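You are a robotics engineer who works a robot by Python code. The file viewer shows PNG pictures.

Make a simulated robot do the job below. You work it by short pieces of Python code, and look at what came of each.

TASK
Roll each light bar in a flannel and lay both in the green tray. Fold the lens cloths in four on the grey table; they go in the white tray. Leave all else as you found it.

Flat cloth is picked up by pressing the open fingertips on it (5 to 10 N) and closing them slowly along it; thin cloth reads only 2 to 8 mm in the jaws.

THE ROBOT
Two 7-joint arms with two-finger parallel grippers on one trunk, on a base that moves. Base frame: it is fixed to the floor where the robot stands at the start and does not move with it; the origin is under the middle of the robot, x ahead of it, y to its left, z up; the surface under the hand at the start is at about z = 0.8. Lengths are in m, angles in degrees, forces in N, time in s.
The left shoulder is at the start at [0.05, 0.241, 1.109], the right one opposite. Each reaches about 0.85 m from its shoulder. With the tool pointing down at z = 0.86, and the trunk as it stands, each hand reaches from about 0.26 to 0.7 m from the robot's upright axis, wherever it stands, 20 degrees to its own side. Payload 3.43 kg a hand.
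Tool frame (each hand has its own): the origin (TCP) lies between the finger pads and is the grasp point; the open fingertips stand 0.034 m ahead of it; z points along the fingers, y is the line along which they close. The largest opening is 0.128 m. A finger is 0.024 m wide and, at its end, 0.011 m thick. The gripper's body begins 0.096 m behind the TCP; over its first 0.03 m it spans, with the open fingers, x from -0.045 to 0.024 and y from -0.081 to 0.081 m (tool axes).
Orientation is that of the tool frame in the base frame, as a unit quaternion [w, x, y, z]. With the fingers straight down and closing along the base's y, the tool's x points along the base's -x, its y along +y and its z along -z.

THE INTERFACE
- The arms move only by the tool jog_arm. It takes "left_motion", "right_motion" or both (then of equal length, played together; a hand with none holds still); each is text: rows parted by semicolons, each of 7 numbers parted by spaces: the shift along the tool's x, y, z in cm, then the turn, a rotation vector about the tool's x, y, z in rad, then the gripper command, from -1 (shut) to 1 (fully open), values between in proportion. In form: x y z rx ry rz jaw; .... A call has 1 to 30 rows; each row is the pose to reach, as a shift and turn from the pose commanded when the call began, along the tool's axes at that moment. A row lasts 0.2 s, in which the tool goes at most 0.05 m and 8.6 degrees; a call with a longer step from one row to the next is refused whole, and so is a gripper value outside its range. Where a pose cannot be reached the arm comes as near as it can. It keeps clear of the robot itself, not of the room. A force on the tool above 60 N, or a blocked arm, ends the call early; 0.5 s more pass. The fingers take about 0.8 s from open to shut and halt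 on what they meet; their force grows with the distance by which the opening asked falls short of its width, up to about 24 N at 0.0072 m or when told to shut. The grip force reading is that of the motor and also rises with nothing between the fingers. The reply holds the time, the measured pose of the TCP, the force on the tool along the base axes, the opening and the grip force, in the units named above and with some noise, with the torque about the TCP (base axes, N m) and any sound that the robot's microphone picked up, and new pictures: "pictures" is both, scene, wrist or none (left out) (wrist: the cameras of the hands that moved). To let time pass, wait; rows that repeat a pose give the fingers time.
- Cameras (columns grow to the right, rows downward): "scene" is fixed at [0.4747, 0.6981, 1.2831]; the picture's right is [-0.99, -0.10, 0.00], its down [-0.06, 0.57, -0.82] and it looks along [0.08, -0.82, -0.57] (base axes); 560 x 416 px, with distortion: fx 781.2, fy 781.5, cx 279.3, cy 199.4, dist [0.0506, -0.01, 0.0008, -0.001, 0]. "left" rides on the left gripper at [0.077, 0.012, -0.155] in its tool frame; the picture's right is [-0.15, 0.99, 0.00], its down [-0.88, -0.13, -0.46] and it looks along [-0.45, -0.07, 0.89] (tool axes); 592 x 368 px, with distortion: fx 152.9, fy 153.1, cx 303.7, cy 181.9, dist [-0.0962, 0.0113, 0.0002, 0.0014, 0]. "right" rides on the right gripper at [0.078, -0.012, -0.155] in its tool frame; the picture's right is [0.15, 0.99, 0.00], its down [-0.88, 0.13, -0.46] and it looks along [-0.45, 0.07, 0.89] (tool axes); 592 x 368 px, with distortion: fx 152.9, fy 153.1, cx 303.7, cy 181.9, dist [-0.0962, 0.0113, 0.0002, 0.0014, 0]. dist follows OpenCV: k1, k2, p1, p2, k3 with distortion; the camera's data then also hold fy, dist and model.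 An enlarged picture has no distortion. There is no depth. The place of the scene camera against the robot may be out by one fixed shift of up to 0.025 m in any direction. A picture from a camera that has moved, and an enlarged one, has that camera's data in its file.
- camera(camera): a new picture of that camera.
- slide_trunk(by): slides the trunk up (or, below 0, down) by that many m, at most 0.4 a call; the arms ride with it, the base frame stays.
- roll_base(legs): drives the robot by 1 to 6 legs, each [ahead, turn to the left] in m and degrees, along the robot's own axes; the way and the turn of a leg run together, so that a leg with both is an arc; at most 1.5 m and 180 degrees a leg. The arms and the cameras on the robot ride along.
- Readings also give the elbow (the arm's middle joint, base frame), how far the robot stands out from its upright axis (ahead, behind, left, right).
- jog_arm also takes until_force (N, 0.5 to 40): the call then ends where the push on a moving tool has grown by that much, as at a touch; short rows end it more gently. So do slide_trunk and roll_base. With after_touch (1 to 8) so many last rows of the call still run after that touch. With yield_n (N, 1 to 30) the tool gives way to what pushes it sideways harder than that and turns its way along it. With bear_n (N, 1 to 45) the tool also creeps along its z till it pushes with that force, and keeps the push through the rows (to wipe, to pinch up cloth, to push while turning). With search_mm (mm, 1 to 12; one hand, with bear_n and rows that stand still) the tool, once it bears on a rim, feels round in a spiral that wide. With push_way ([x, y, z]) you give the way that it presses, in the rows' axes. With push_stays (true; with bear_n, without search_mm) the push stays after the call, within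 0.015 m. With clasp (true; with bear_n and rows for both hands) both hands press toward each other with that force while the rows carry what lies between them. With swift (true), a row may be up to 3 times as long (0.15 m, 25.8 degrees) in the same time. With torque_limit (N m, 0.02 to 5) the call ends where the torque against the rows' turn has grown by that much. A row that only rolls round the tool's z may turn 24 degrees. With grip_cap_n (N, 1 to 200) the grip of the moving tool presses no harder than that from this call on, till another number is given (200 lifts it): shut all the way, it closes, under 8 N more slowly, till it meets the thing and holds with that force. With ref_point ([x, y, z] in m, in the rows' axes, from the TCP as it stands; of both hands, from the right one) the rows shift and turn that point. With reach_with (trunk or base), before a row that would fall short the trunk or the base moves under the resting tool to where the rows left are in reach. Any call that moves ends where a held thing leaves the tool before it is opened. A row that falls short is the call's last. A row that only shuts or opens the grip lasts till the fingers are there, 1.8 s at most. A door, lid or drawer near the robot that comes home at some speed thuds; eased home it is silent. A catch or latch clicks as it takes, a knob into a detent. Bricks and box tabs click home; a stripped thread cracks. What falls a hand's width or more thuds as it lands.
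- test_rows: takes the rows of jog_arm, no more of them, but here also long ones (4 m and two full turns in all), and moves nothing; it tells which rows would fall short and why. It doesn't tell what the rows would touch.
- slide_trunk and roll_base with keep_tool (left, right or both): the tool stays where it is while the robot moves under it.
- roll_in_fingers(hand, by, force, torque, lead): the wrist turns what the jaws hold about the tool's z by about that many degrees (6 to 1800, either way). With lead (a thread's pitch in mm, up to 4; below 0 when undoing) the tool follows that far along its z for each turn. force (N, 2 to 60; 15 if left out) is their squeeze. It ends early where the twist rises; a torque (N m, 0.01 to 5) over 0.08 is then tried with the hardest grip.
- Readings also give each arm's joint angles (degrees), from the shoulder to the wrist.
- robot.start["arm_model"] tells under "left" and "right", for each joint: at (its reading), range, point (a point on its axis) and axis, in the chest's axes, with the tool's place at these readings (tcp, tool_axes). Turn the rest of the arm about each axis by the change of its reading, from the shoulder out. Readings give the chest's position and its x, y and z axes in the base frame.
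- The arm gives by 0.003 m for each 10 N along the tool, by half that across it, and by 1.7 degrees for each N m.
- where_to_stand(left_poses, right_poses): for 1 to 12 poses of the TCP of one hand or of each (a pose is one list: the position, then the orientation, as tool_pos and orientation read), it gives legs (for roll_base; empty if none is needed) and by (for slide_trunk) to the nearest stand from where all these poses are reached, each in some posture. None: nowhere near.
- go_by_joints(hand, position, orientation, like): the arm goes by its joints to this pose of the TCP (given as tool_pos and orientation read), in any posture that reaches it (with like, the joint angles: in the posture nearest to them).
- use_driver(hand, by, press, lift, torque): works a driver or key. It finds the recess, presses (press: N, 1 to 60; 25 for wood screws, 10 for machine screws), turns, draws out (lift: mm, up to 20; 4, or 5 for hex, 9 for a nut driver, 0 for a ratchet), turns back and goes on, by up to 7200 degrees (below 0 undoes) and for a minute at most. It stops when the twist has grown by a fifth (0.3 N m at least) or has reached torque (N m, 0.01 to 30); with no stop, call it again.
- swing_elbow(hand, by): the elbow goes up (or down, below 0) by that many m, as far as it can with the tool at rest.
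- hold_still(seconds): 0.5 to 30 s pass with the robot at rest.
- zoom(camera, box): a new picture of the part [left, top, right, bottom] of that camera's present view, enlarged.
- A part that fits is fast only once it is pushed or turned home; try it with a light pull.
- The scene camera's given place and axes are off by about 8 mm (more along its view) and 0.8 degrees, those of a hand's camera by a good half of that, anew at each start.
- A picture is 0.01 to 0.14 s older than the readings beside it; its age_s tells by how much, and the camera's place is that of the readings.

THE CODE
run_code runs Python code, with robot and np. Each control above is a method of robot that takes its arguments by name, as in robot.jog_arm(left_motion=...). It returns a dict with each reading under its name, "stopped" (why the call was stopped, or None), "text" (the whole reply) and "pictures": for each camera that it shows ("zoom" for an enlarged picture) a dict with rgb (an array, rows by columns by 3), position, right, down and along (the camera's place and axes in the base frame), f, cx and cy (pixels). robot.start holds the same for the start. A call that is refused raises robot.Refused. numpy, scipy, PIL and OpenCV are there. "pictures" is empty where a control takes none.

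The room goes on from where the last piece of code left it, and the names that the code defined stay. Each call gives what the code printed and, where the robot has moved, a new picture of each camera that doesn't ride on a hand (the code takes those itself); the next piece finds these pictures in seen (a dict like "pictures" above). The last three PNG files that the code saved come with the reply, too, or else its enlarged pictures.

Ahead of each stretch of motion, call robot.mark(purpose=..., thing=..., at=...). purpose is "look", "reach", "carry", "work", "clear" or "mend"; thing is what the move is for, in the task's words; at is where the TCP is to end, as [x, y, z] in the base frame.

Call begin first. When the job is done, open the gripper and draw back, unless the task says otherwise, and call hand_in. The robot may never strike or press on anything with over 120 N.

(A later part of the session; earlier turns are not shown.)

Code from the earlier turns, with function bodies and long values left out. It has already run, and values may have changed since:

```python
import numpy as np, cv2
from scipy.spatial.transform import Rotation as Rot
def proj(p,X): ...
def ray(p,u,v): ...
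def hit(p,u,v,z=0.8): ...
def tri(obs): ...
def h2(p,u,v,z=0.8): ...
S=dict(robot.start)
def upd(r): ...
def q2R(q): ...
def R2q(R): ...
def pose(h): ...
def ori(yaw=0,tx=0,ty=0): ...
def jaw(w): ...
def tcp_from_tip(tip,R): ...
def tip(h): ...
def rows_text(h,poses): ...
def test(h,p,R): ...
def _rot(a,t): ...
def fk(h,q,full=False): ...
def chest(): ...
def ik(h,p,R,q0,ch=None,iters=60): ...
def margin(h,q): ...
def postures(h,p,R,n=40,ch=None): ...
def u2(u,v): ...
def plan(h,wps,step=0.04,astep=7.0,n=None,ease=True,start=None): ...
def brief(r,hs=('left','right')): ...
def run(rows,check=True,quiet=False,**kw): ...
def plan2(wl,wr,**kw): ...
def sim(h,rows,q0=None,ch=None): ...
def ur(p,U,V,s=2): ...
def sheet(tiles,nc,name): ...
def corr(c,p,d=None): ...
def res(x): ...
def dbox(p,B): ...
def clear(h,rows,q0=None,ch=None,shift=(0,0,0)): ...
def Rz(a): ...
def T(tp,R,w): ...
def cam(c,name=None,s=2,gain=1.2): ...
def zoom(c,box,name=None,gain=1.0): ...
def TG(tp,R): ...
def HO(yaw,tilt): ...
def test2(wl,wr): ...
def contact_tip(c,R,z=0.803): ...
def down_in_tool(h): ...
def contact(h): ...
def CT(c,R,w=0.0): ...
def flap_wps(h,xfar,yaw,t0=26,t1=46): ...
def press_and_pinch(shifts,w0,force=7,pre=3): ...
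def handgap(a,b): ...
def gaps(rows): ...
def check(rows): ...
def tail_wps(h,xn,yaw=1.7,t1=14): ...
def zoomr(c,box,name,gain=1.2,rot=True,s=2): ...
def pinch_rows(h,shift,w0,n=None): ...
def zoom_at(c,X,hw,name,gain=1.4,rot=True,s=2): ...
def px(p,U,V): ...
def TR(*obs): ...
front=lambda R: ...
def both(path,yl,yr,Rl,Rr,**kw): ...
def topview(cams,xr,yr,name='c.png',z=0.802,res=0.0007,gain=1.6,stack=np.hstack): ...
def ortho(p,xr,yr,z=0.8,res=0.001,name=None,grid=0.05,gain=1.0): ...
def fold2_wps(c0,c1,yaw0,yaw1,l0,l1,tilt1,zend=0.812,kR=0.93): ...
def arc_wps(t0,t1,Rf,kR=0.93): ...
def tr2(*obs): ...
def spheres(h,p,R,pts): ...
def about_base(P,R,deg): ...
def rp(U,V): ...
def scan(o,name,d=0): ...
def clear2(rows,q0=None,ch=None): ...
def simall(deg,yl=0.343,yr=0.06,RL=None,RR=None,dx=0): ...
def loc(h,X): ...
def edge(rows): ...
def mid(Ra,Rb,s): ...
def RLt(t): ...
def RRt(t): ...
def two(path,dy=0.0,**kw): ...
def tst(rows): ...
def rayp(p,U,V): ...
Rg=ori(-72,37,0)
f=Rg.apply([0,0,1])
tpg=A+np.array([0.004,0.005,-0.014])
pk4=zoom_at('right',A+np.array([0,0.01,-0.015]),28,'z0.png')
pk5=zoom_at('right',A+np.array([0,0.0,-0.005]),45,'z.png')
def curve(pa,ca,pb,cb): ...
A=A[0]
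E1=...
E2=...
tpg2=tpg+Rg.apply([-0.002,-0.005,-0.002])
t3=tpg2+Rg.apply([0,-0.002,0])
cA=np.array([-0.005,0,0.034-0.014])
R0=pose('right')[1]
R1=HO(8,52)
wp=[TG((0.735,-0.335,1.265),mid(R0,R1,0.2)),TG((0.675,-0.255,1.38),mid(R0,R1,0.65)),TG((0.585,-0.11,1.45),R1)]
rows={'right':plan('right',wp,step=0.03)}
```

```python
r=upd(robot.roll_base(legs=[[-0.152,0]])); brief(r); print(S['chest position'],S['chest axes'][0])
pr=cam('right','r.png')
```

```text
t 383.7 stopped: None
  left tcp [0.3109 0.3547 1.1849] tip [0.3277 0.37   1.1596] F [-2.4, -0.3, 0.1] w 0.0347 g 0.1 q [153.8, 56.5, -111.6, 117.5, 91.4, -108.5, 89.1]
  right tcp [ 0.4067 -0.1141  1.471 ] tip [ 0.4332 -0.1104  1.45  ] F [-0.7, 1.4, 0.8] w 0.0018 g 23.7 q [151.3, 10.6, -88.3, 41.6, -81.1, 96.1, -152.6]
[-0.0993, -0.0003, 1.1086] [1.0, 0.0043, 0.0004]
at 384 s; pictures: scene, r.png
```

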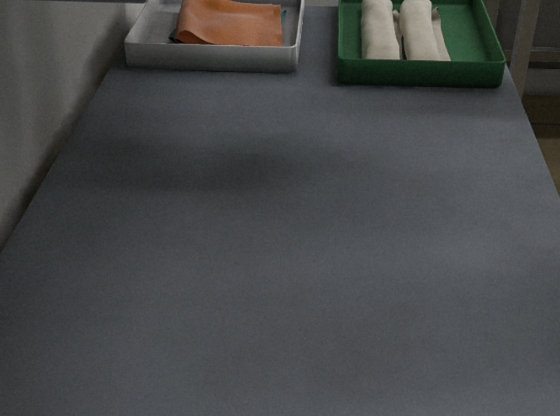

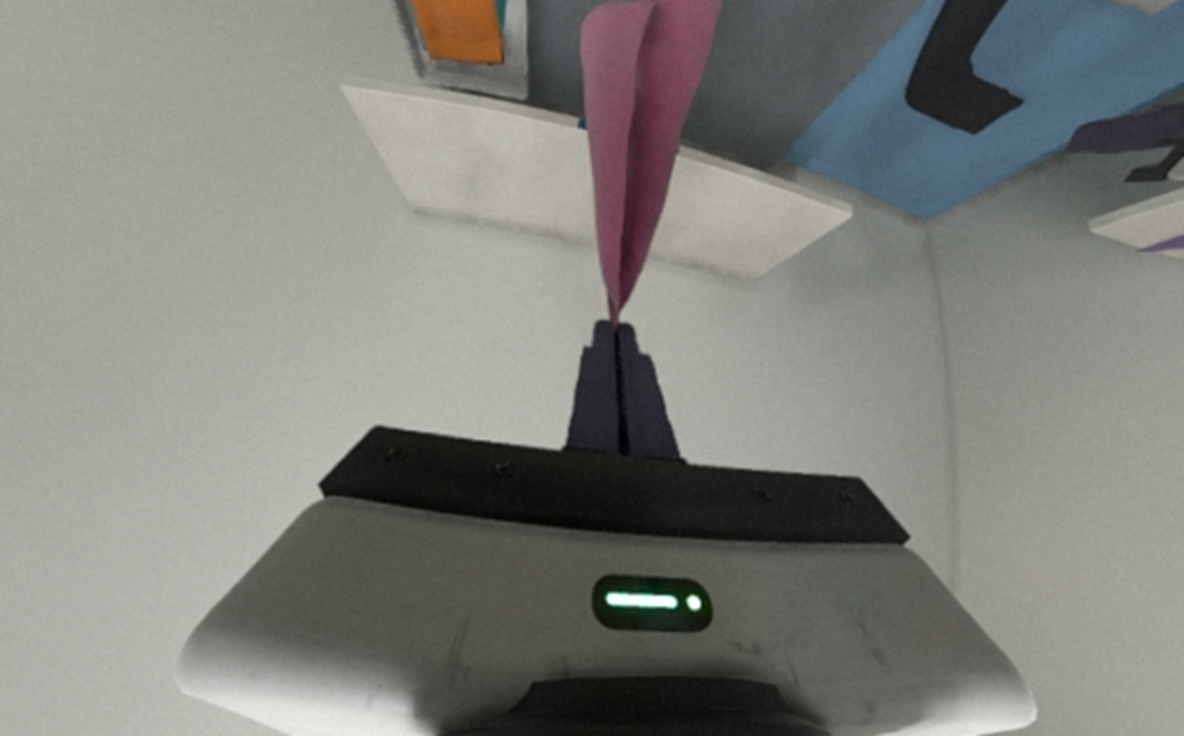

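```python
wr=[TG((0.435,-0.03,1.33),HO(8,45)),TG((0.44,0.02,1.23),HO(8,40))]
wl=[T((0.36,0.19,1.01),HO(-14,46),0.03)]
rows=plan2(wl,wr,step=0.03,astep=7.5)
check(rows); clear2(rows['left'])
robot.mark(purpose='reach',thing='second corner of the pink lens cloth',at=[float(x) for x in wl[-1][0]])
r=run(rows)
pr=zoom_at('right',[0.43,0.02,1.0],85,'r.png'); pl=zoom_at('left',[0.43,0.02,0.94],90,'l.png'); ps=zoom_at('scene',[0.43,0.02,0.89],150,'s.png')
```

```text
left rows 11 ik True shelf clearance 0.232 at row 10 min margin 2 q end [ 135.   65. -114.  142.   72.  -65.   68.] elbow [0.058 0.516 1.205]
right rows 11 ik True shelf clearance 0.262 at row 10 min margin 19 q end [ 137.    9.  -92.   73.  -80.   87. -121.] elbow [ 0.162 -0.267  1.336]
hand gap 0.182 at row 10
left shelf-2 clearance 0.140 at row 10
t 387.1 stopped: None
  left tcp [0.3378 0.1963 1.0336] tip [0.3615 0.1905 1.01  ] F [-1.3, -0.8, 0.8] w 0.0317 g 0.1 q [134.3, 65.1, -114.3, 141.2, 72.0, -65.0, 68.1]
  right tcp [0.4184 0.0172 1.2558] tip [0.4399 0.0204 1.2297] F [0.0, -0.1, -1.1] w 0.0018 g 23.9 q [137.6, 8.5, -92.4, 72.9, -79.8, 86.5, -121.7]
  > left joints allow a turn about the tool's z of: [240.0, -100.0]
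  > right joints allow a turn about the tool's z of: [300.0, -50.0]
at 389 s; pictures: scene, r.png, l.png, s.png
```

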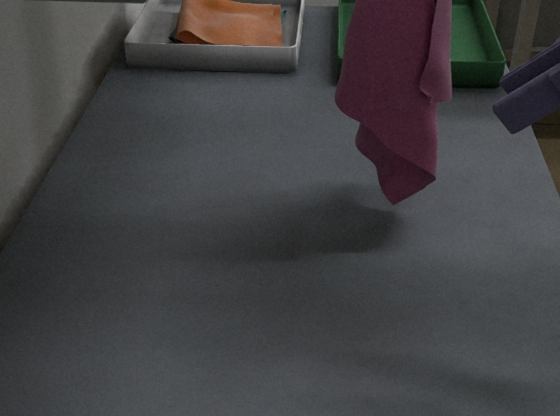

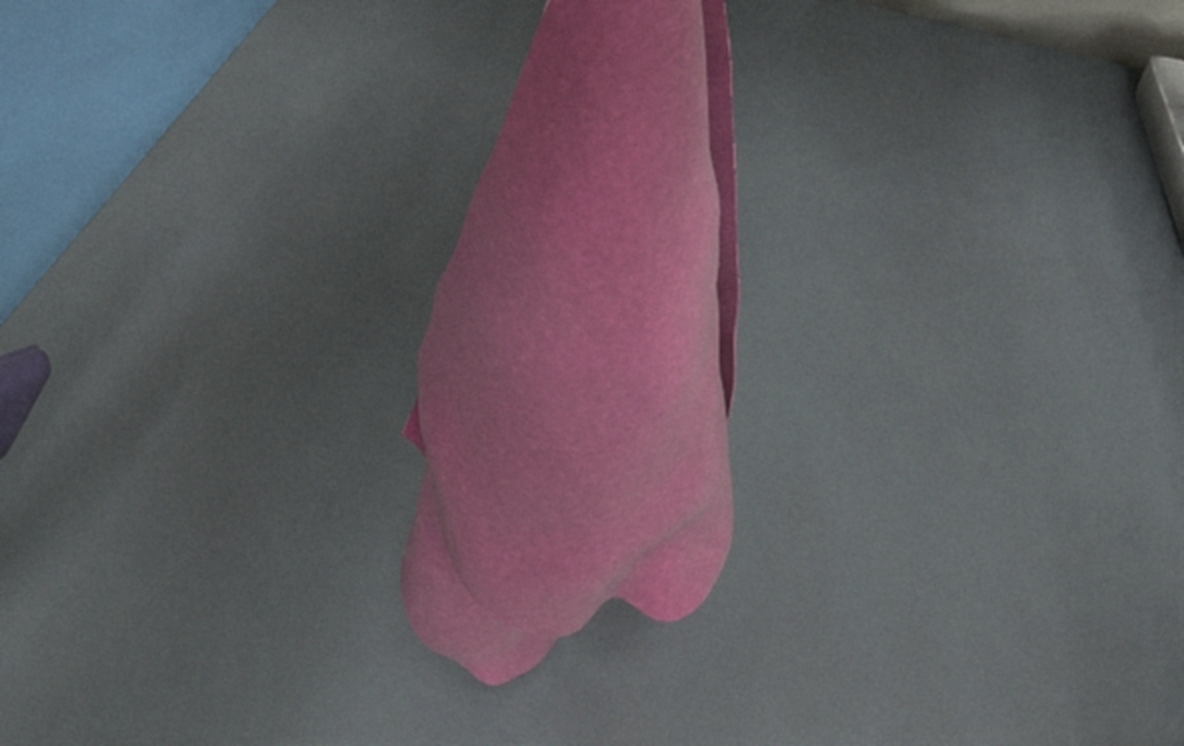

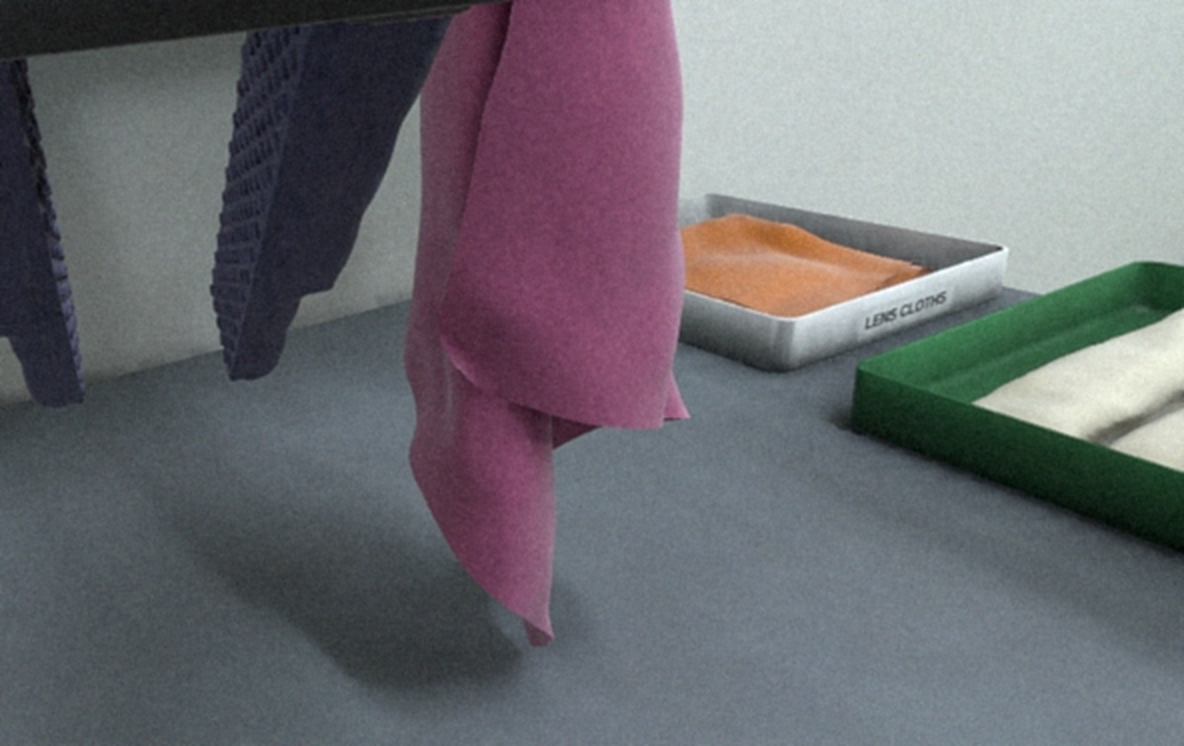

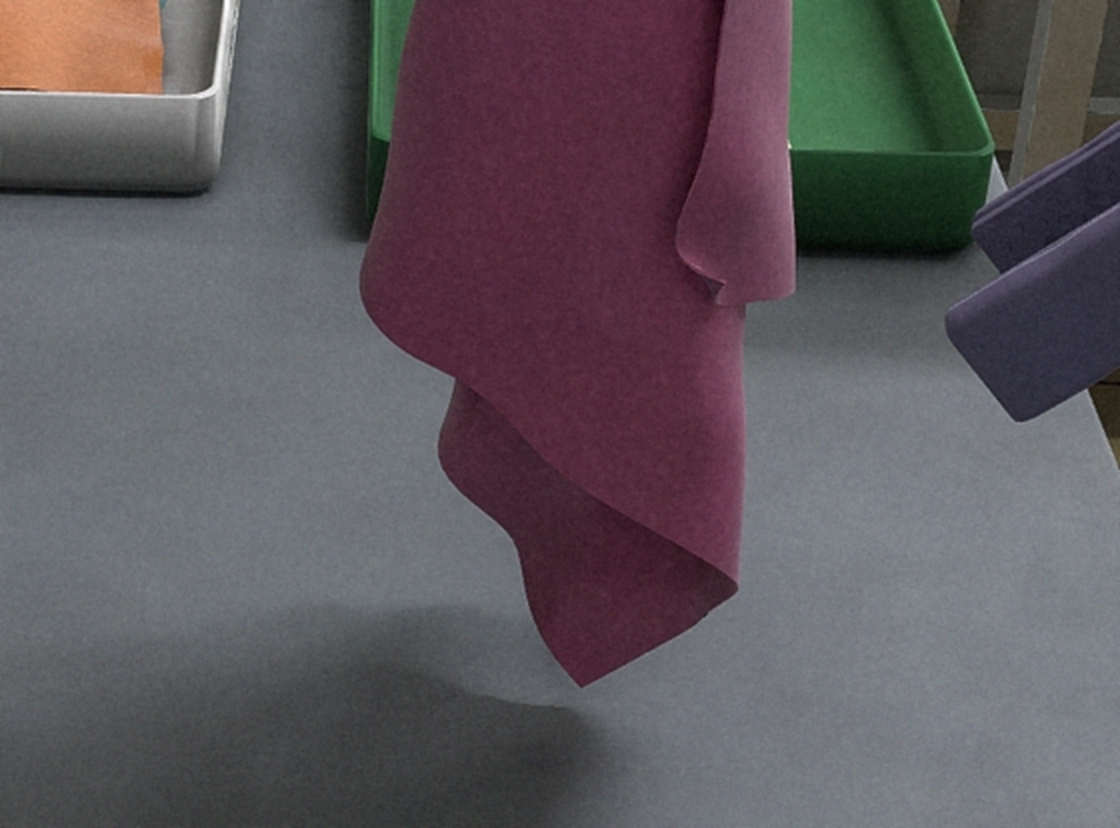

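```python
X=TR((pl,480,388),(ps,725,283)); print(X, TR((pr,403,432),(ps,677,245)), TR((pl,440,335),(ps,677,245)))
X=X[0]
pl2=zoom_at('left',X+np.array([0,-0.005,0.02]),30,'l.png',gain=2.0); ps2=zoom_at('scene',X+np.array([0,0,0.02]),45,'s.png',gain=2.2); pr2=zoom_at('right',X,25,'r.png',gain=1.8)
```

```text
(array([0.3978, 0.0676, 0.9527]), np.float64(4.0)) (array([0.404 , 0.0741, 0.9644]), np.float64(14.6)) (array([0.4109, 0.0738, 0.9668]), np.float64(0.6))
at 389 s; pictures: l.png, s.png, r.png
```

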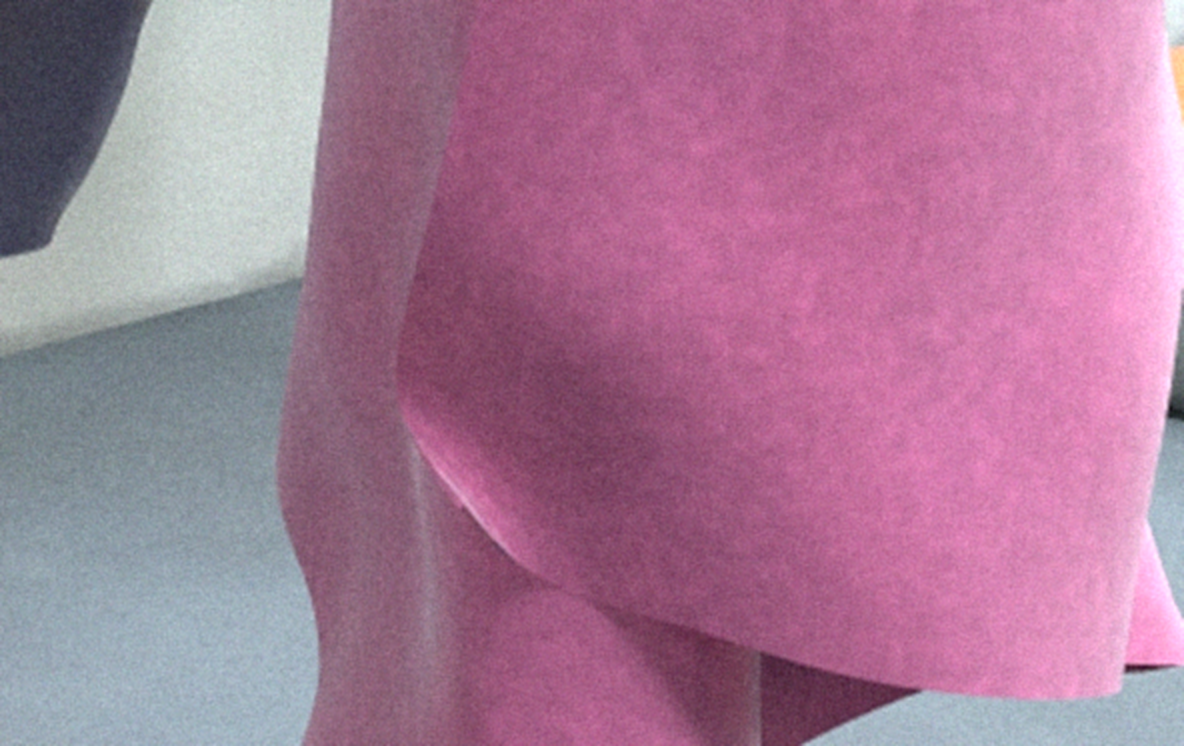

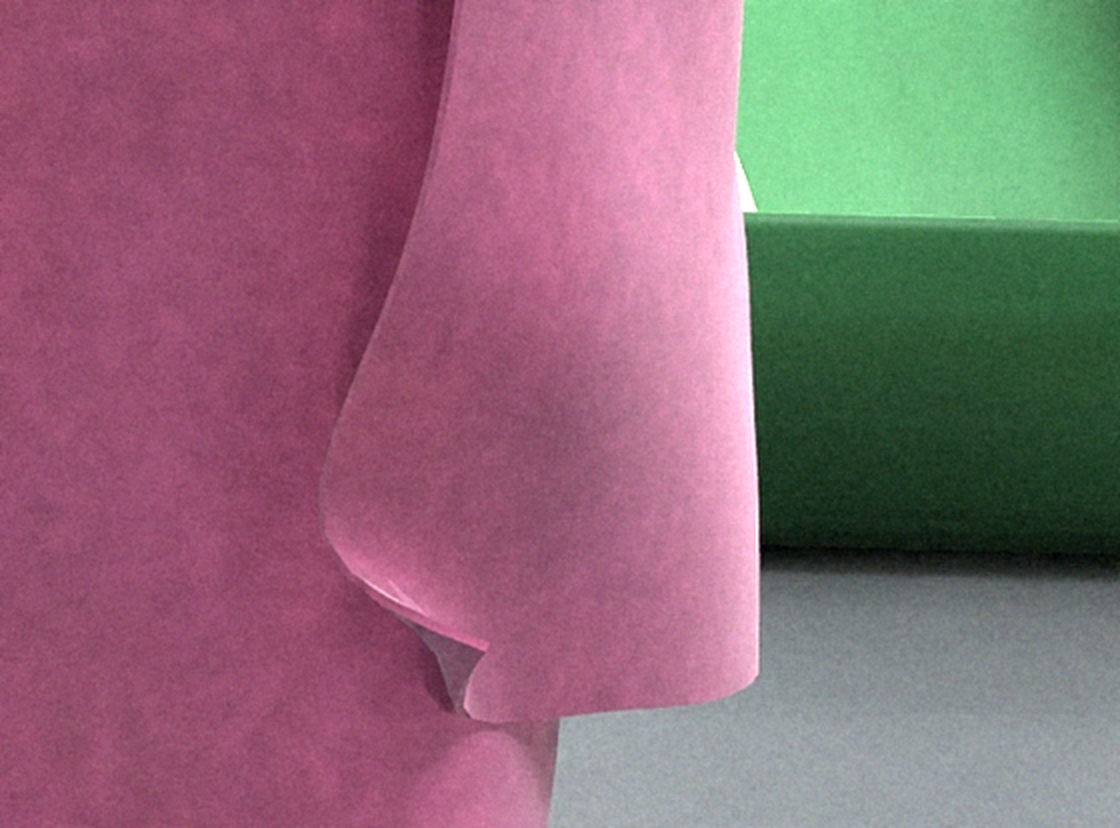

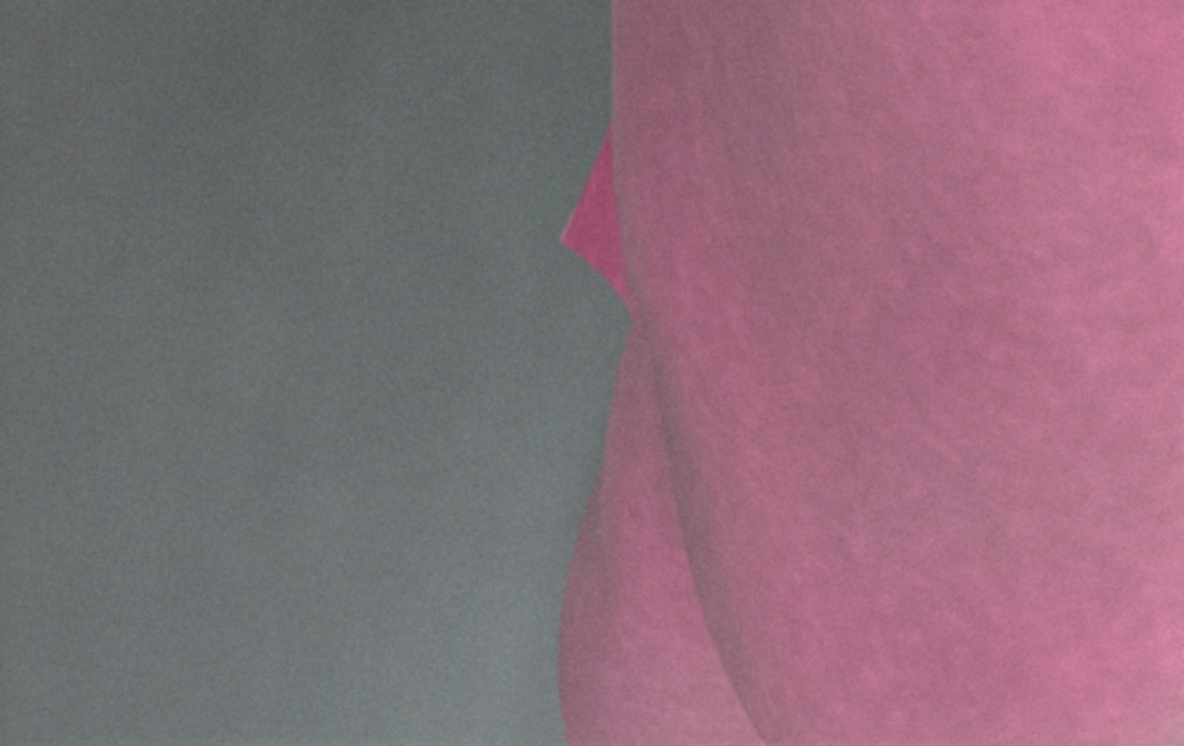

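```python
D,e=TR((pl2,463,505),(ps2,489,648),(pr2,561,238)); print(D,e,TR((pl2,463,505),(ps2,489,648)),TR((pr2,561,238),(ps2,489,648)))
print('held'); E1=curve(ps2,[(440,622),(380,590),(335,550),(322,500),(345,405),(400,280)],pl2,[(463,505),(420,445),(400,390),(405,320),(422,250),(440,170),(465,50)])
print('bottom'); E2=curve(ps2,[(470,685),(470,715),(520,722),(620,712),(720,695)],pl2,[(463,505),(510,555),(590,600),(760,655),(950,692),(1120,690)])
P,R=pose('right'); print(np.linalg.norm(P+R.apply(cA)-D))
```

```text
[0.4016 0.0734 0.9581] 3.4 (array([0.4019, 0.0727, 0.9578]), np.float64(3.1)) (array([0.4017, 0.0735, 0.9585]), np.float64(2.9))
held
   [0.4057 0.0733 0.9604] 0.2
   [0.4099 0.0725 0.9623] 0.2
   [0.4132 0.0715 0.9647] 0.0
   [0.4144 0.0708 0.9681] 0.0
   [0.4135 0.0705 0.9752] 0.2
   [0.4107 0.0703 0.9845] 0.0
bottom
   [0.4027 0.0697 0.9539] 0.0
   [0.4022 0.0667 0.95  ] 0.0
   [0.3985 0.0654 0.949 ] 0.1
   [0.3921 0.0694 0.9522] 0.0
   [0.3862 0.0755 0.9569] 0.0
0.29244408645151515
at 389 s; pictures: none, as the robot has not moved
```

```python
P,R=pose('right'); apex=P+R.apply(cA); print(apex)
print('main fold',TR((ps,738,585),(pl,410,460)))
print('lowest',TR((ps,582,687),(pl,532,645)),TR((ps,582,687),(pl,554,637)))
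# hem points lie at a known distance from the held corner: s along the hem from the side corner
def on_sphere(p,U,V,rad):
    o,d=rayp(p,U,V); b=d@(o-apex); c=(o-apex)@(o-apex)-rad**2; q=b*b-c
    return [(o+d*(-b+s*np.sqrt(q))).round(4) for s in (-1,1)] if q>0 else None
for U,V in [(590,600),(760,655),(950,692),(1120,690)]:
    o,d=rayp(pl2,U,V)
    print(U,V,[(o+d*(z-o[2])/d[2]).round(4).tolist() for z in (0.95,0.945,0.94)])
for U,V in [(520,722),(620,712),(720,695),(757,682)]:
    o,d=rayp(ps2,U,V)
    print('s',U,V,[(o+d*(z-o[2])/d[2]).round(4).tolist() for z in (0.95,0.945,0.94,0.93)])
for U,V in [(362,290),(400,345),(470,385),(550,465),(650,530),(738,585)]:
    o,d=rayp(ps,U,V)
    print('m',U,V,[(o+d*(y-o[1])/d[1]).round(3).tolist() for y in (0.03,0.05,0.07)])
for U,V in [(612,20),(620,230),(632,320),(600,480),(558,650)]:
    o,d=rayp(pr2,U,V)
    print('r',U,V,[(o+d*(z-o[2])/d[2]).round(3).tolist() for z in (1.05,1.0,0.96,0.9)])
print('other corner',TR((pl,690,418),(pr,728,415)))
```

```text
[0.4349 0.0196 1.2436]
main fold (array([0.396 , 0.1042, 0.9157]), np.float64(39.1))
lowest (array([0.4197, 0.0244, 0.8105]), np.float64(3.7)) (array([0.42  , 0.0134, 0.8064]), np.float64(8.8))
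590 600 [[0.3903, 0.0666, 0.95], [0.3979, 0.0602, 0.945], [0.4054, 0.0538, 0.94]]
760 655 [[0.3735, 0.061, 0.95], [0.3804, 0.0544, 0.945], [0.3874, 0.0478, 0.94]]
950 692 [[0.3598, 0.052, 0.95], [0.3662, 0.0451, 0.945], [0.3727, 0.0381, 0.94]]
1120 690 [[0.3527, 0.0394, 0.95], [0.3589, 0.0321, 0.945], [0.3652, 0.0247, 0.94]]
s 520 722 [[0.3987, 0.0674, 0.95], [0.3976, 0.0575, 0.945], [0.3965, 0.0477, 0.94], [0.3943, 0.0279, 0.93]]
s 620 712 [[0.3916, 0.0651, 0.95], [0.3904, 0.0552, 0.945], [0.3892, 0.0453, 0.94], [0.3868, 0.0255, 0.93]]
s 720 695 [[0.3844, 0.0618, 0.95], [0.3831, 0.0518, 0.945], [0.3818, 0.0419, 0.94], [0.3791, 0.022, 0.93]]
s 757 682 [[0.3817, 0.0595, 0.95], [0.3803, 0.0495, 0.945], [0.3789, 0.0395, 0.94], [0.3762, 0.0195, 0.93]]
m 362 290 [[0.484, 0.03, 0.929], [0.484, 0.05, 0.94], [0.483, 0.07, 0.95]]
m 400 345 [[0.474, 0.03, 0.914], [0.474, 0.05, 0.925], [0.473, 0.07, 0.936]]
m 470 385 [[0.455, 0.03, 0.904], [0.456, 0.05, 0.915], [0.456, 0.07, 0.926]]
m 550 465 [[0.433, 0.03, 0.881], [0.434, 0.05, 0.893], [0.435, 0.07, 0.905]]
m 650 530 [[0.406, 0.03, 0.863], [0.408, 0.05, 0.875], [0.409, 0.07, 0.888]]
m 738 585 [[0.381, 0.03, 0.848], [0.384, 0.05, 0.86], [0.386, 0.07, 0.873]]
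r 612 20 [[0.382, 0.054, 1.05], [0.403, 0.067, 1.0], [0.42, 0.078, 0.96], [0.445, 0.094, 0.9]]
r 620 230 [[0.369, 0.047, 1.05], [0.388, 0.058, 1.0], [0.403, 0.068, 0.96], [0.426, 0.082, 0.9]]
r 632 320 [[0.364, 0.043, 1.05], [0.382, 0.054, 1.0], [0.397, 0.063, 0.96], [0.418, 0.076, 0.9]]
r 600 480 [[0.355, 0.041, 1.05], [0.372, 0.051, 1.0], [0.385, 0.06, 0.96], [0.404, 0.072, 0.9]]
r 558 650 [[0.346, 0.039, 1.05], [0.361, 0.049, 1.0], [0.373, 0.057, 0.96], [0.39, 0.07, 0.9]]
other corner (array([ 0.4354, -0.0395,  0.9076]), np.float64(42.5))
at 389 s; pictures: none, as the robot has not moved
```

```python
for nm,Rr in [('a',Rz(8)*ori(40,40,0)),('b',Rz(20)*ori(30,35,0)),('c',Rz(0)*ori(50,35,0)),('d',Rz(-10)*ori(62,30,0)),('e',Rz(50)*ori(0,35,0))]:
    for tp in [(0.455,0.02,1.23),(0.44,0.06,1.23)]:
        rows=plan('right',[TG(tp,Rr)])
        c=Rr.apply([0,1,0])
        print(nm,tp,'normal azimuth %.0f'%np.degrees(np.arctan2(c[1],c[0])),end=' '); clear('right',rows)
zt=zoom_at('right',tip('right')+np.array([-0.005,0,-0.04]),50,'r.png',gain=1.5)
```

```text
a (0.455, 0.02, 1.23) normal azimuth 131 right rows 8 ik True shelf clearance 0.252 at row 7 min margin 8 q end [ 136.    7.  -91.   70.  -82.   87. -164.] elbow [ 0.169 -0.261  1.329]
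a (0.44, 0.06, 1.23) normal azimuth 131 right rows 8 ik True shelf clearance 0.260 at row 4 min margin 11 q end [ 137.    1.  -91.   66.  -81.   88. -161.] elbow [ 0.165 -0.227  1.333]
b (0.455, 0.02, 1.23) normal azimuth 135 right rows 8 ik True shelf clearance 0.240 at row 7 min margin 2 q end [ 133.    9.  -88.   64.  -77.   88. -170.] elbow [ 0.179 -0.269  1.318]
b (0.44, 0.06, 1.23) normal azimuth 135 right rows 8 ik True shelf clearance 0.248 at row 7 min margin 5 q end [ 133.    3.  -87.   62.  -77.   88. -167.] elbow [ 0.176 -0.238  1.322]
c (0.455, 0.02, 1.23) normal azimuth 134 right rows 9 ik True shelf clearance 0.256 at row 8 min margin 0 q end [ 132.    0.  -86.   57.  -86.   97. -172.] elbow [ 0.179 -0.222  1.318]
c (0.44, 0.06, 1.23) normal azimuth 134 right rows 9 ik True shelf clearance 0.262 at row 0 min margin 1 q end [ 137.   -6.  -92.   52.  -79.   95. -171.] elbow [ 0.162 -0.186  1.33 ]
d (0.455, 0.02, 1.23) normal azimuth 138 right rows 10 ik False shelf clearance 0.249 at row 9 min margin 0 q end [ 134.   -2.  -92.   53.  -80.  100. -172.] elbow [ 0.173 -0.212  1.324]
d (0.44, 0.06, 1.23) normal azimuth 138 right rows 10 ik False shelf clearance 0.258 at row 9 min margin 0 q end [ 134.   -9.  -87.   46.  -84.  102. -172.] elbow [ 0.17  -0.172  1.318]
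e (0.455, 0.02, 1.23) normal azimuth 140 right rows 8 ik False shelf clearance 0.207 at row 7 min margin 0 q end [ 114.   10.  -57.   61.  -90.   98. -172.] elbow [ 0.229 -0.278  1.244]
e (0.44, 0.06, 1.23) normal azimuth 140 right rows 8 ik True shelf clearance 0.215 at row 7 min margin 1 q end [ 127.   10.  -81.   59.  -69.   85. -171.] elbow [ 0.198 -0.272  1.295]
at 389 s; pictures: r.png
```

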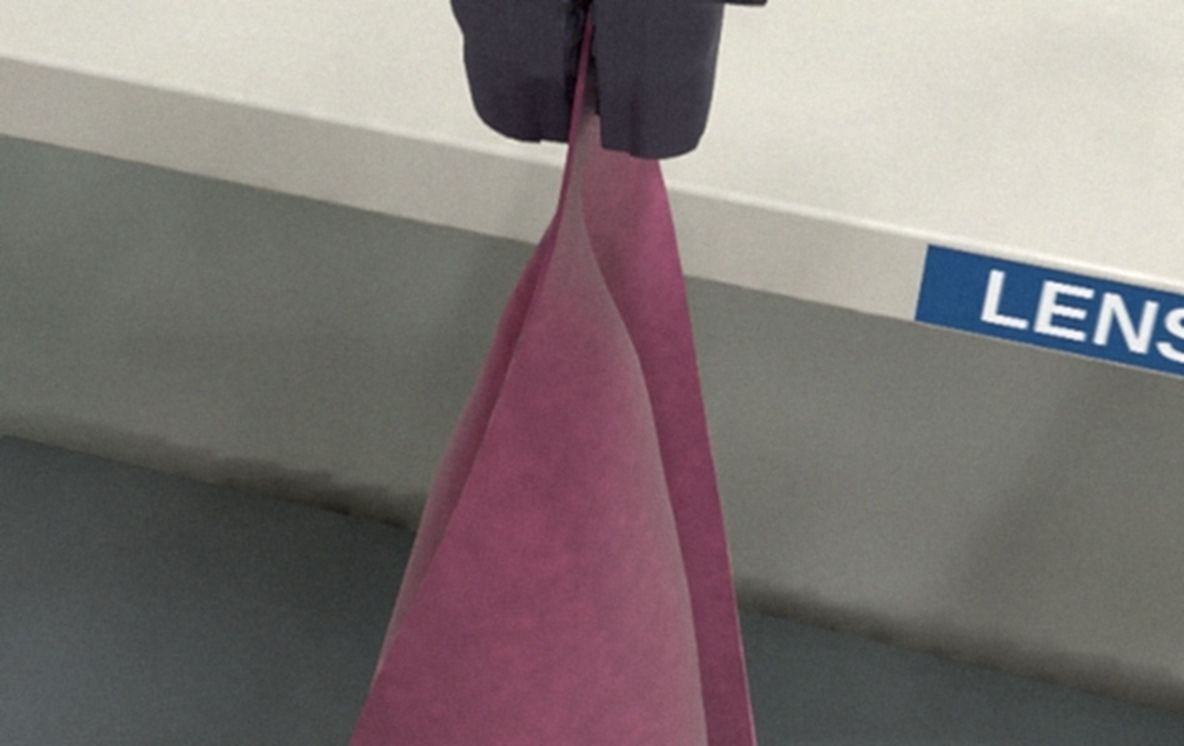

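```python
Rr=Rz(20)*ori(30,35,0)
rows={'right':plan('right',[TG((0.445,0.035,1.228),Rr)],astep=5)}
check(rows)
robot.mark(purpose='carry',thing='pink lens cloth',at=[float(x) for x in rows['right'][-1][0]])
r=run(rows)
pl=zoom_at('left',[0.40,0.05,0.96],55,'l.png',gain=1.8); ps=zoom_at('scene',[0.42,0.05,0.93],95,'s.png',gain=2.0); pr=zoom_at('right',[0.40,0.05,0.96],40,'r.png',gain=1.7)
```

```text
right rows 11 ik True shelf clearance 0.244 at row 10 min margin 4 q end [ 133.    7.  -88.   65.  -77.   88. -168.] elbow [ 0.178 -0.261  1.32 ]
hand gap 0.178 at row 4
t 391.4 stopped: None
  right tcp [0.4267 0.0279 1.2561] tip [0.4451 0.0344 1.2283] F [-2.3, 0.4, -0.3] w 0.0018 g 24.4 q [132.7, 7.5, -87.1, 65.2, -77.6, 88.1, -167.7]
  > right joints allow a turn about the tool's z of: [360.0, 0.0]
at 392 s; pictures: scene, l.png, s.png, r.png
```

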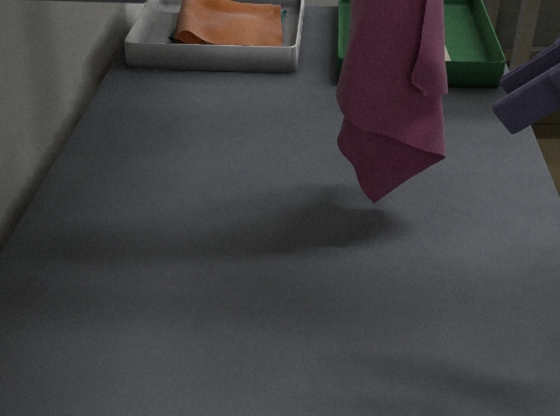

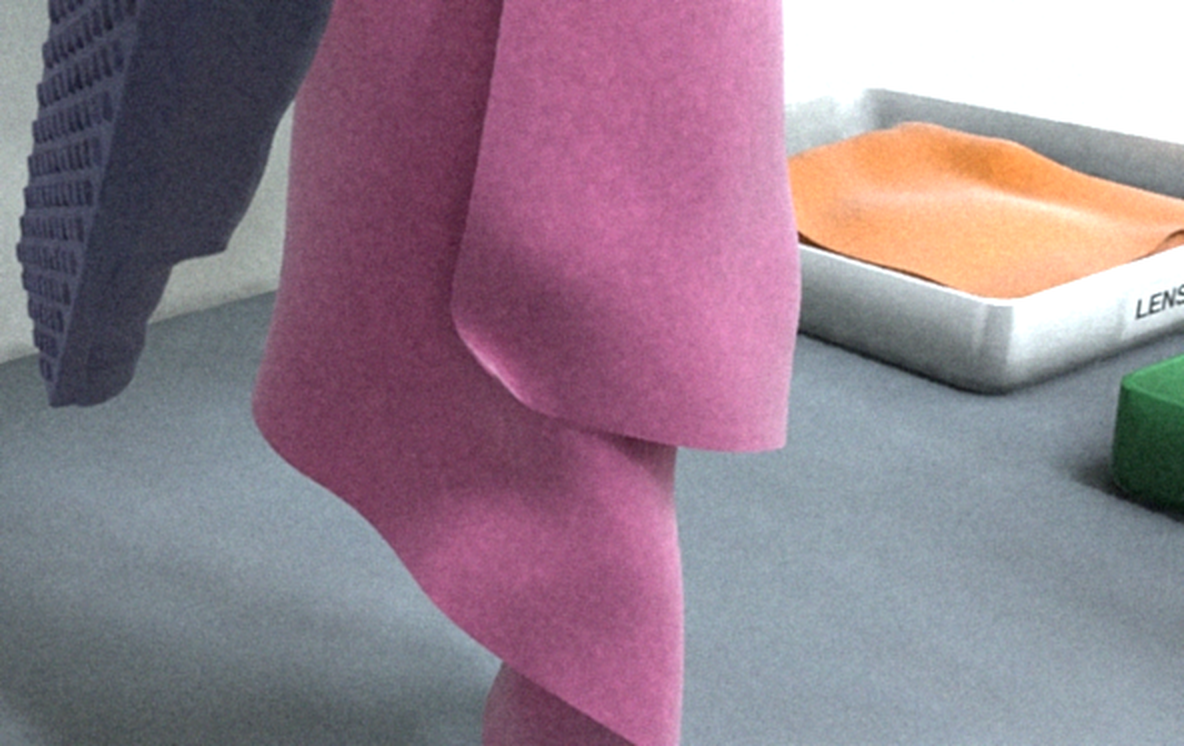

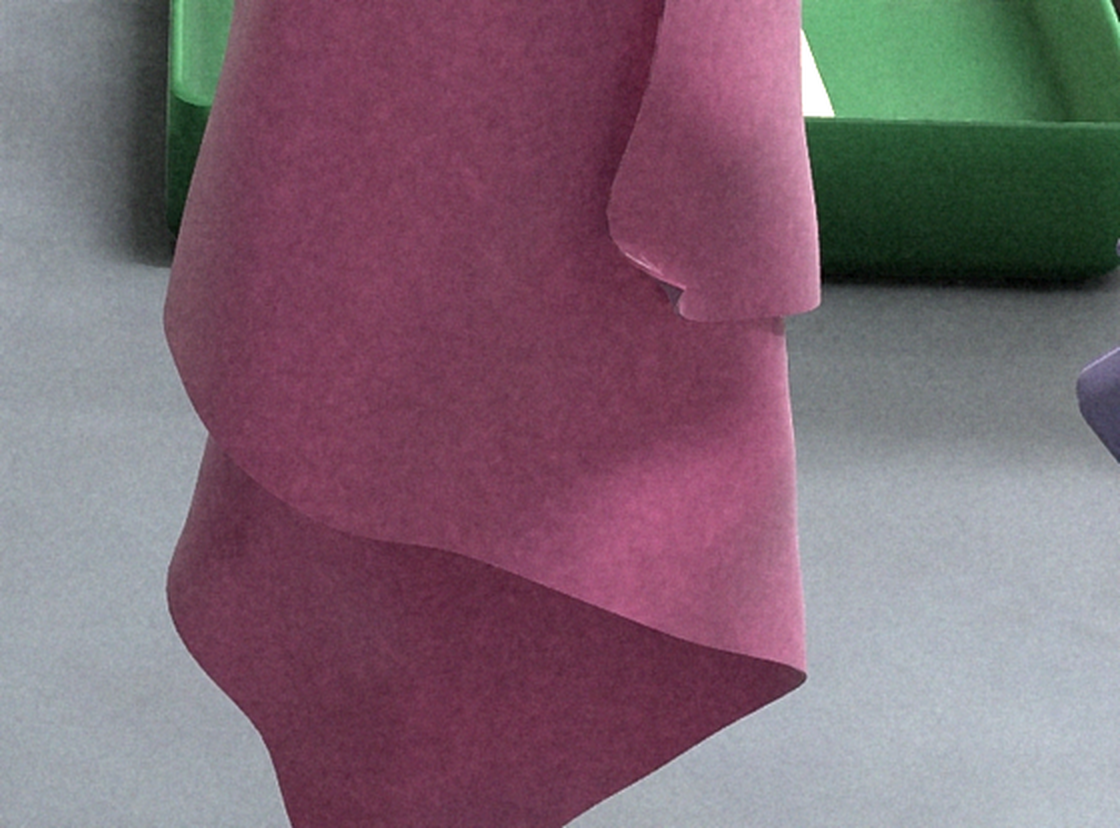

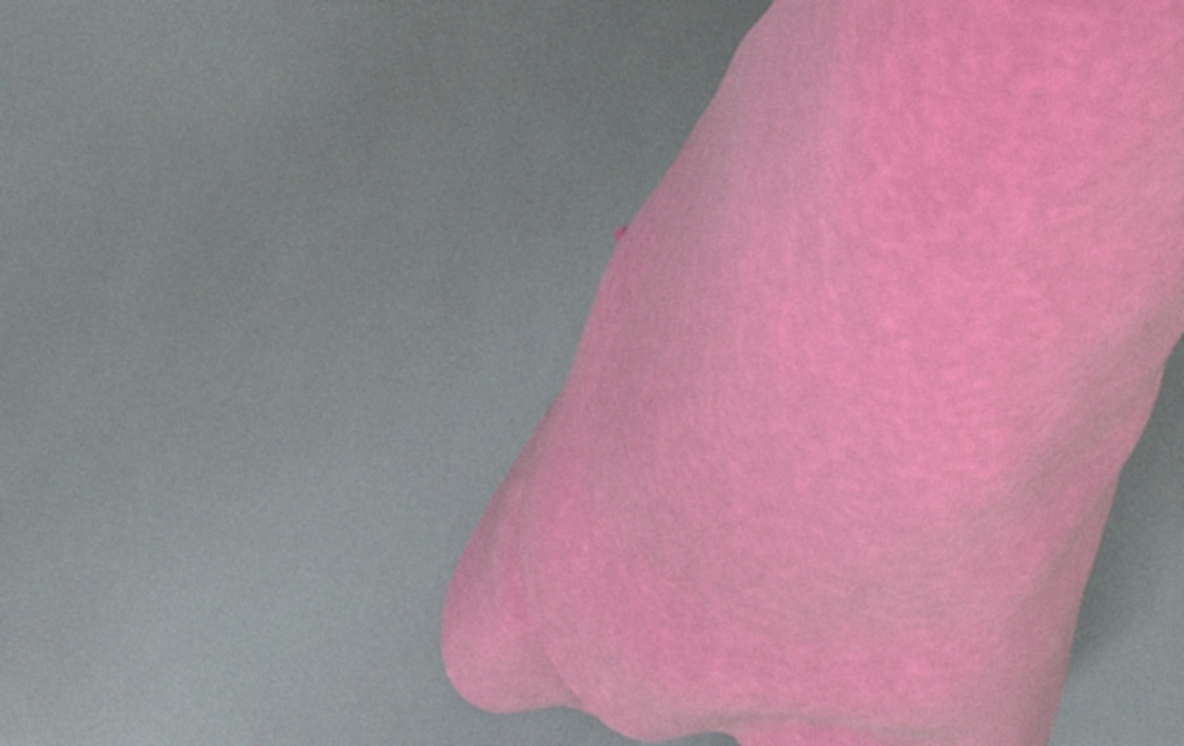

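```python
X=TR((pl,487,368),(ps,686,288),(pr,615,232)); print(X); X=X[0]
import time; time.sleep(1.0)
pl2=zoom_at('left',X+np.array([0,-0.005,0.01]),32,'l.png',gain=2.0); ps2=zoom_at('scene',X+np.array([0,0,0.005]),50,'s.png',gain=2.2); pr2=zoom_at('right',X,30,'r.png',gain=1.6)
```

```text
(array([0.4041, 0.0641, 0.9596]), np.float64(6.2))
at 392 s; pictures: l.png, s.png, r.png
```

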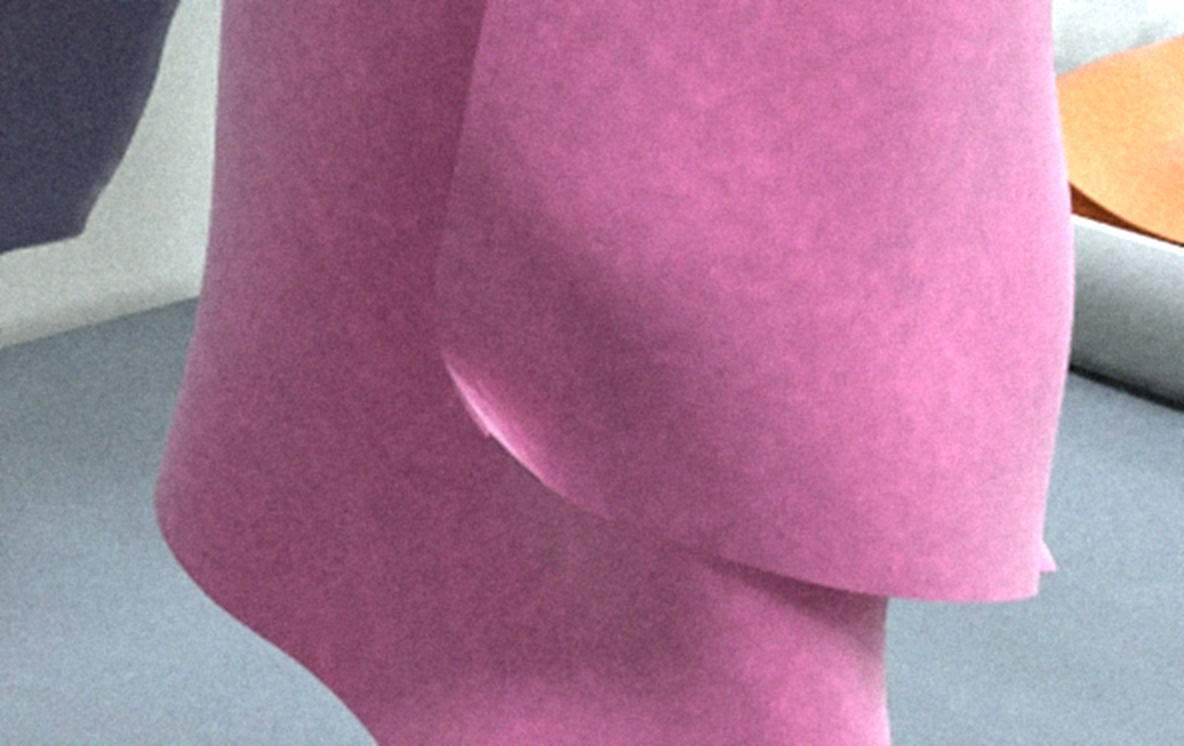

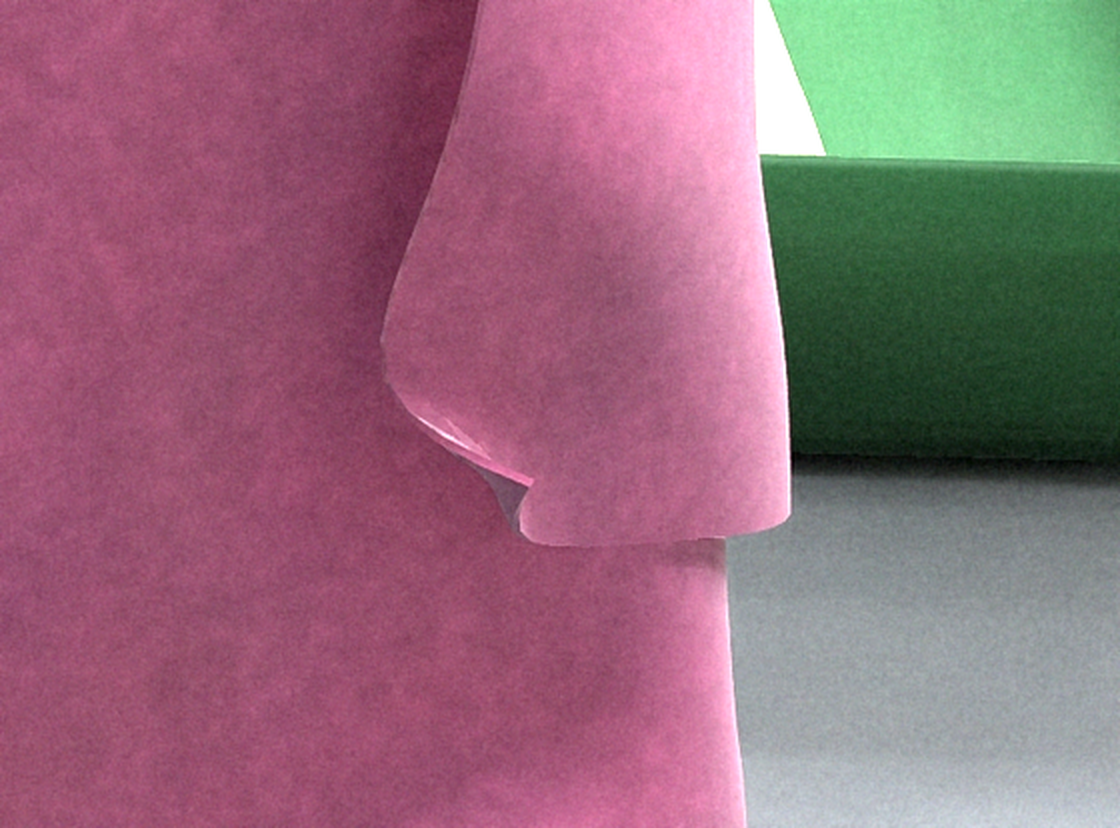

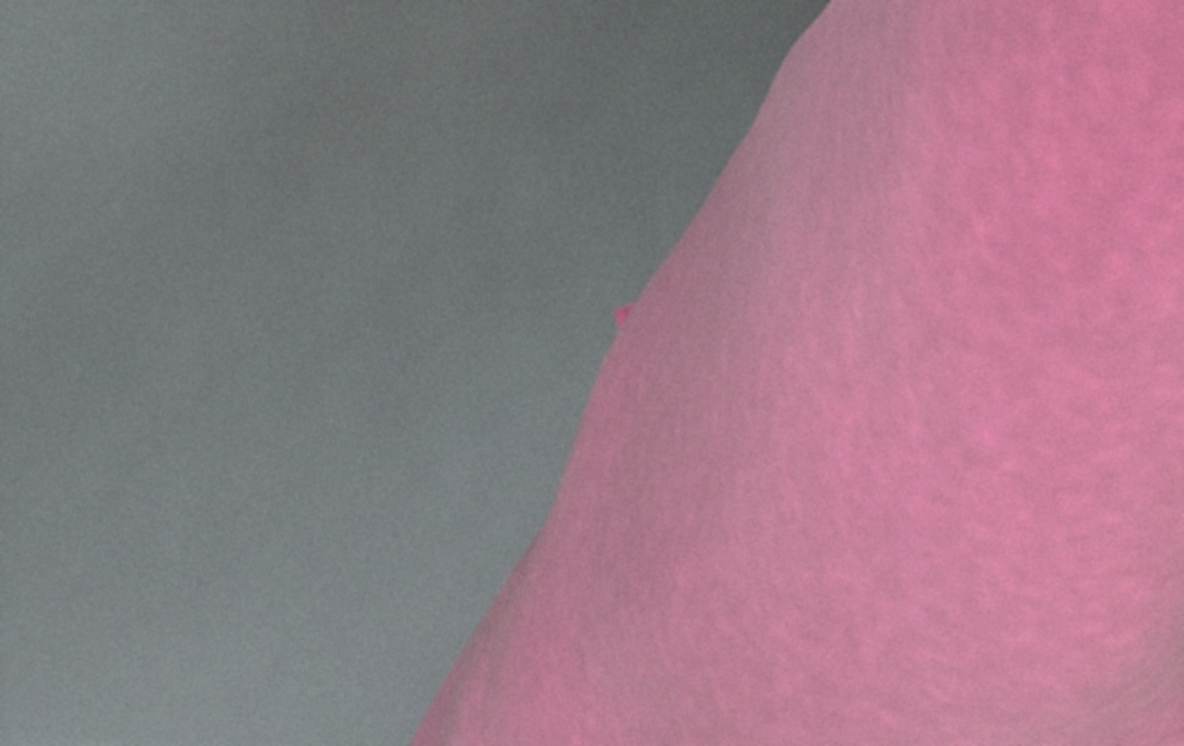

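```python
D,e=TR((pl2,487,436),(ps2,533,485),(pr2,615,313)); print(D,e)
P,R=pose('right'); print(P+R.apply(cA))
print('main hem'); E=curve(ps,[(330,525),(450,550),(600,607),(700,645)],pl,[(255,415),(290,462),(370,520),(430,600),(500,660),(560,697),(640,745)])
def RG(psi,th,roll): return Rz(psi)*ori(-90,0,-th)*Rot.from_euler('z',roll,degrees=True)
print(RG(-25,70,20).apply([0,1,0]),RG(-25,70,20).apply([0,0,1]))
for Dx,Dy in [(0.31,0.08),(0.35,0.08),(0.40,0.064)]:
  for psi in (-15,-30,-42):
    Rg=RG(psi,68,0); f=Rg.apply([0,0,1]); tp=np.array([Dx,Dy,0.96])+0.008*f
    Rm=mid(pose('left')[1],Rg,0.6)
    rows=plan('left',[T(tp-0.1*f+np.array([0,0.02,0]),Rm,0.03),T(tp-0.04*f,Rg,0.03),T(tp,Rg,0.03)])
    print(Dx,psi,end=' '); o=clear('left',rows)
```

```text
[0.4056 0.0665 0.9596] 3.9
[0.44   0.0353 1.2422]
main hem
   [0.4557 0.0783 0.9242] 0.2
   [0.4372 0.0763 0.9198] 0.0
   [0.4133 0.0713 0.9081] 0.2
   [0.3968 0.066  0.8992] 0.0
[ 0.8022 -0.5031  0.3214] [-0.3971 -0.8517 -0.342 ]
0.31 -15 left rows 18 ik True shelf clearance 0.129 at row 15 min margin 0 q end [  96.   56. -108.   97.  164.  -62.  -93.] elbow [0.137 0.489 1.123]
0.31 -30 left rows 20 ik True shelf clearance 0.068 at row 17 min margin 0 q end [  93.   45. -104.   82.  163.  -80.  -99.] elbow [0.182 0.447 1.117]
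0.31 -42 left rows 22 ik True shelf clearance 0.025 at row 19 min margin 1 q end [  92.   35. -103.   69.  162.  -94. -103.] elbow [0.214 0.404 1.112]
0.35 -15 left rows 18 ik True shelf clearance 0.092 at row 15 min margin 0 q end [  93.   50. -104.   86.  163.  -67.  -93.] elbow [0.161 0.468 1.115]
0.35 -30 left rows 20 ik True shelf clearance 0.035 at row 17 min margin 0 q end [  91.   38. -102.   68.  163.  -87. -100.] elbow [0.204 0.419 1.109]
0.35 -42 left rows 22 ik True shelf clearance 0.000 at row 18 min margin 3 q end [  89.   27.  -99.   52.  160. -103. -104.] elbow [0.234 0.366 1.098]
0.4 -15 left rows 18 ik True shelf clearance 0.050 at row 15 min margin 2 q end [ 89.  41. -98.  71. 161. -73. -92.] elbow [0.196 0.43  1.101]
0.4 -30 left rows 20 ik True shelf clearance 0.003 at row 17 min margin 4 q end [ 87.  26. -95.  47. 159. -96. -99.] elbow [0.235 0.361 1.091]
0.4 -42 left rows 22 ik False shelf clearance -0.019 at row 18 min margin 0 q end [  89.   10. -110.   21.  164. -115. -111.] elbow [0.258 0.277 1.096]
at 392 s; pictures: none, as the robot has not moved
```

```python
Rr=Rz(8)*ori(-4,34,0)
wl=[T((0.33,0.20,1.0),Rz(-14)*ori(-15,36,-10),0.03)]
rows=plan2(wl,[TG((0.355,0.025,1.228),Rr)],astep=5,step=0.02)
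check(rows); ok=tst(rows)
robot.mark(purpose='mend',thing='pink lens cloth',at=[float(x) for x in rows['right'][-1][0]])
if ok: r=run(rows)
pl2=zoom_at('left',[0.33,0.07,0.95],55,'l.png',gain=1.8); ps2=zoom_at('scene',[0.345,0.06,0.94],75,'s.png',gain=2.0); pr2=zoom_at('right',[0.32,0.06,0.96],36,'r.png',gain=1.6)
```

```text
left rows 12 ik True shelf clearance 0.225 at row 11 min margin 3 q end [ 136.   72. -114.  137.   91.  -65.   41.] elbow [0.031 0.531 1.183]
right rows 12 ik True shelf clearance 0.247 at row 0 min margin 7 q end [ 142.   10.  -88.   80.  -71.   93. -110.] elbow [ 0.14  -0.272  1.353]
hand gap 0.171 at row 11
every row is in reach
t 395.1 stopped: None
  left tcp [0.3117 0.2099 1.0269] tip [0.3299 0.2004 0.9998] F [0.2, -1.6, 1.9] w 0.0317 g 0.1 q [135.1, 72.7, -112.7, 137.0, 91.4, -64.8, 40.7]
  right tcp [0.3361 0.0226 1.2559] tip [0.3549 0.0252 1.2277] F [0.5, 0.3, 0.7] w 0.0018 g 24.1 q [142.4, 9.6, -88.7, 80.1, -71.1, 93.3, -110.5]
  > left joints allow a turn about the tool's z of: [210.0, -130.0]
  > right joints allow a turn about the tool's z of: [300.0, -60.0]
at 397 s; pictures: scene, l.png, s.png, r.png
```

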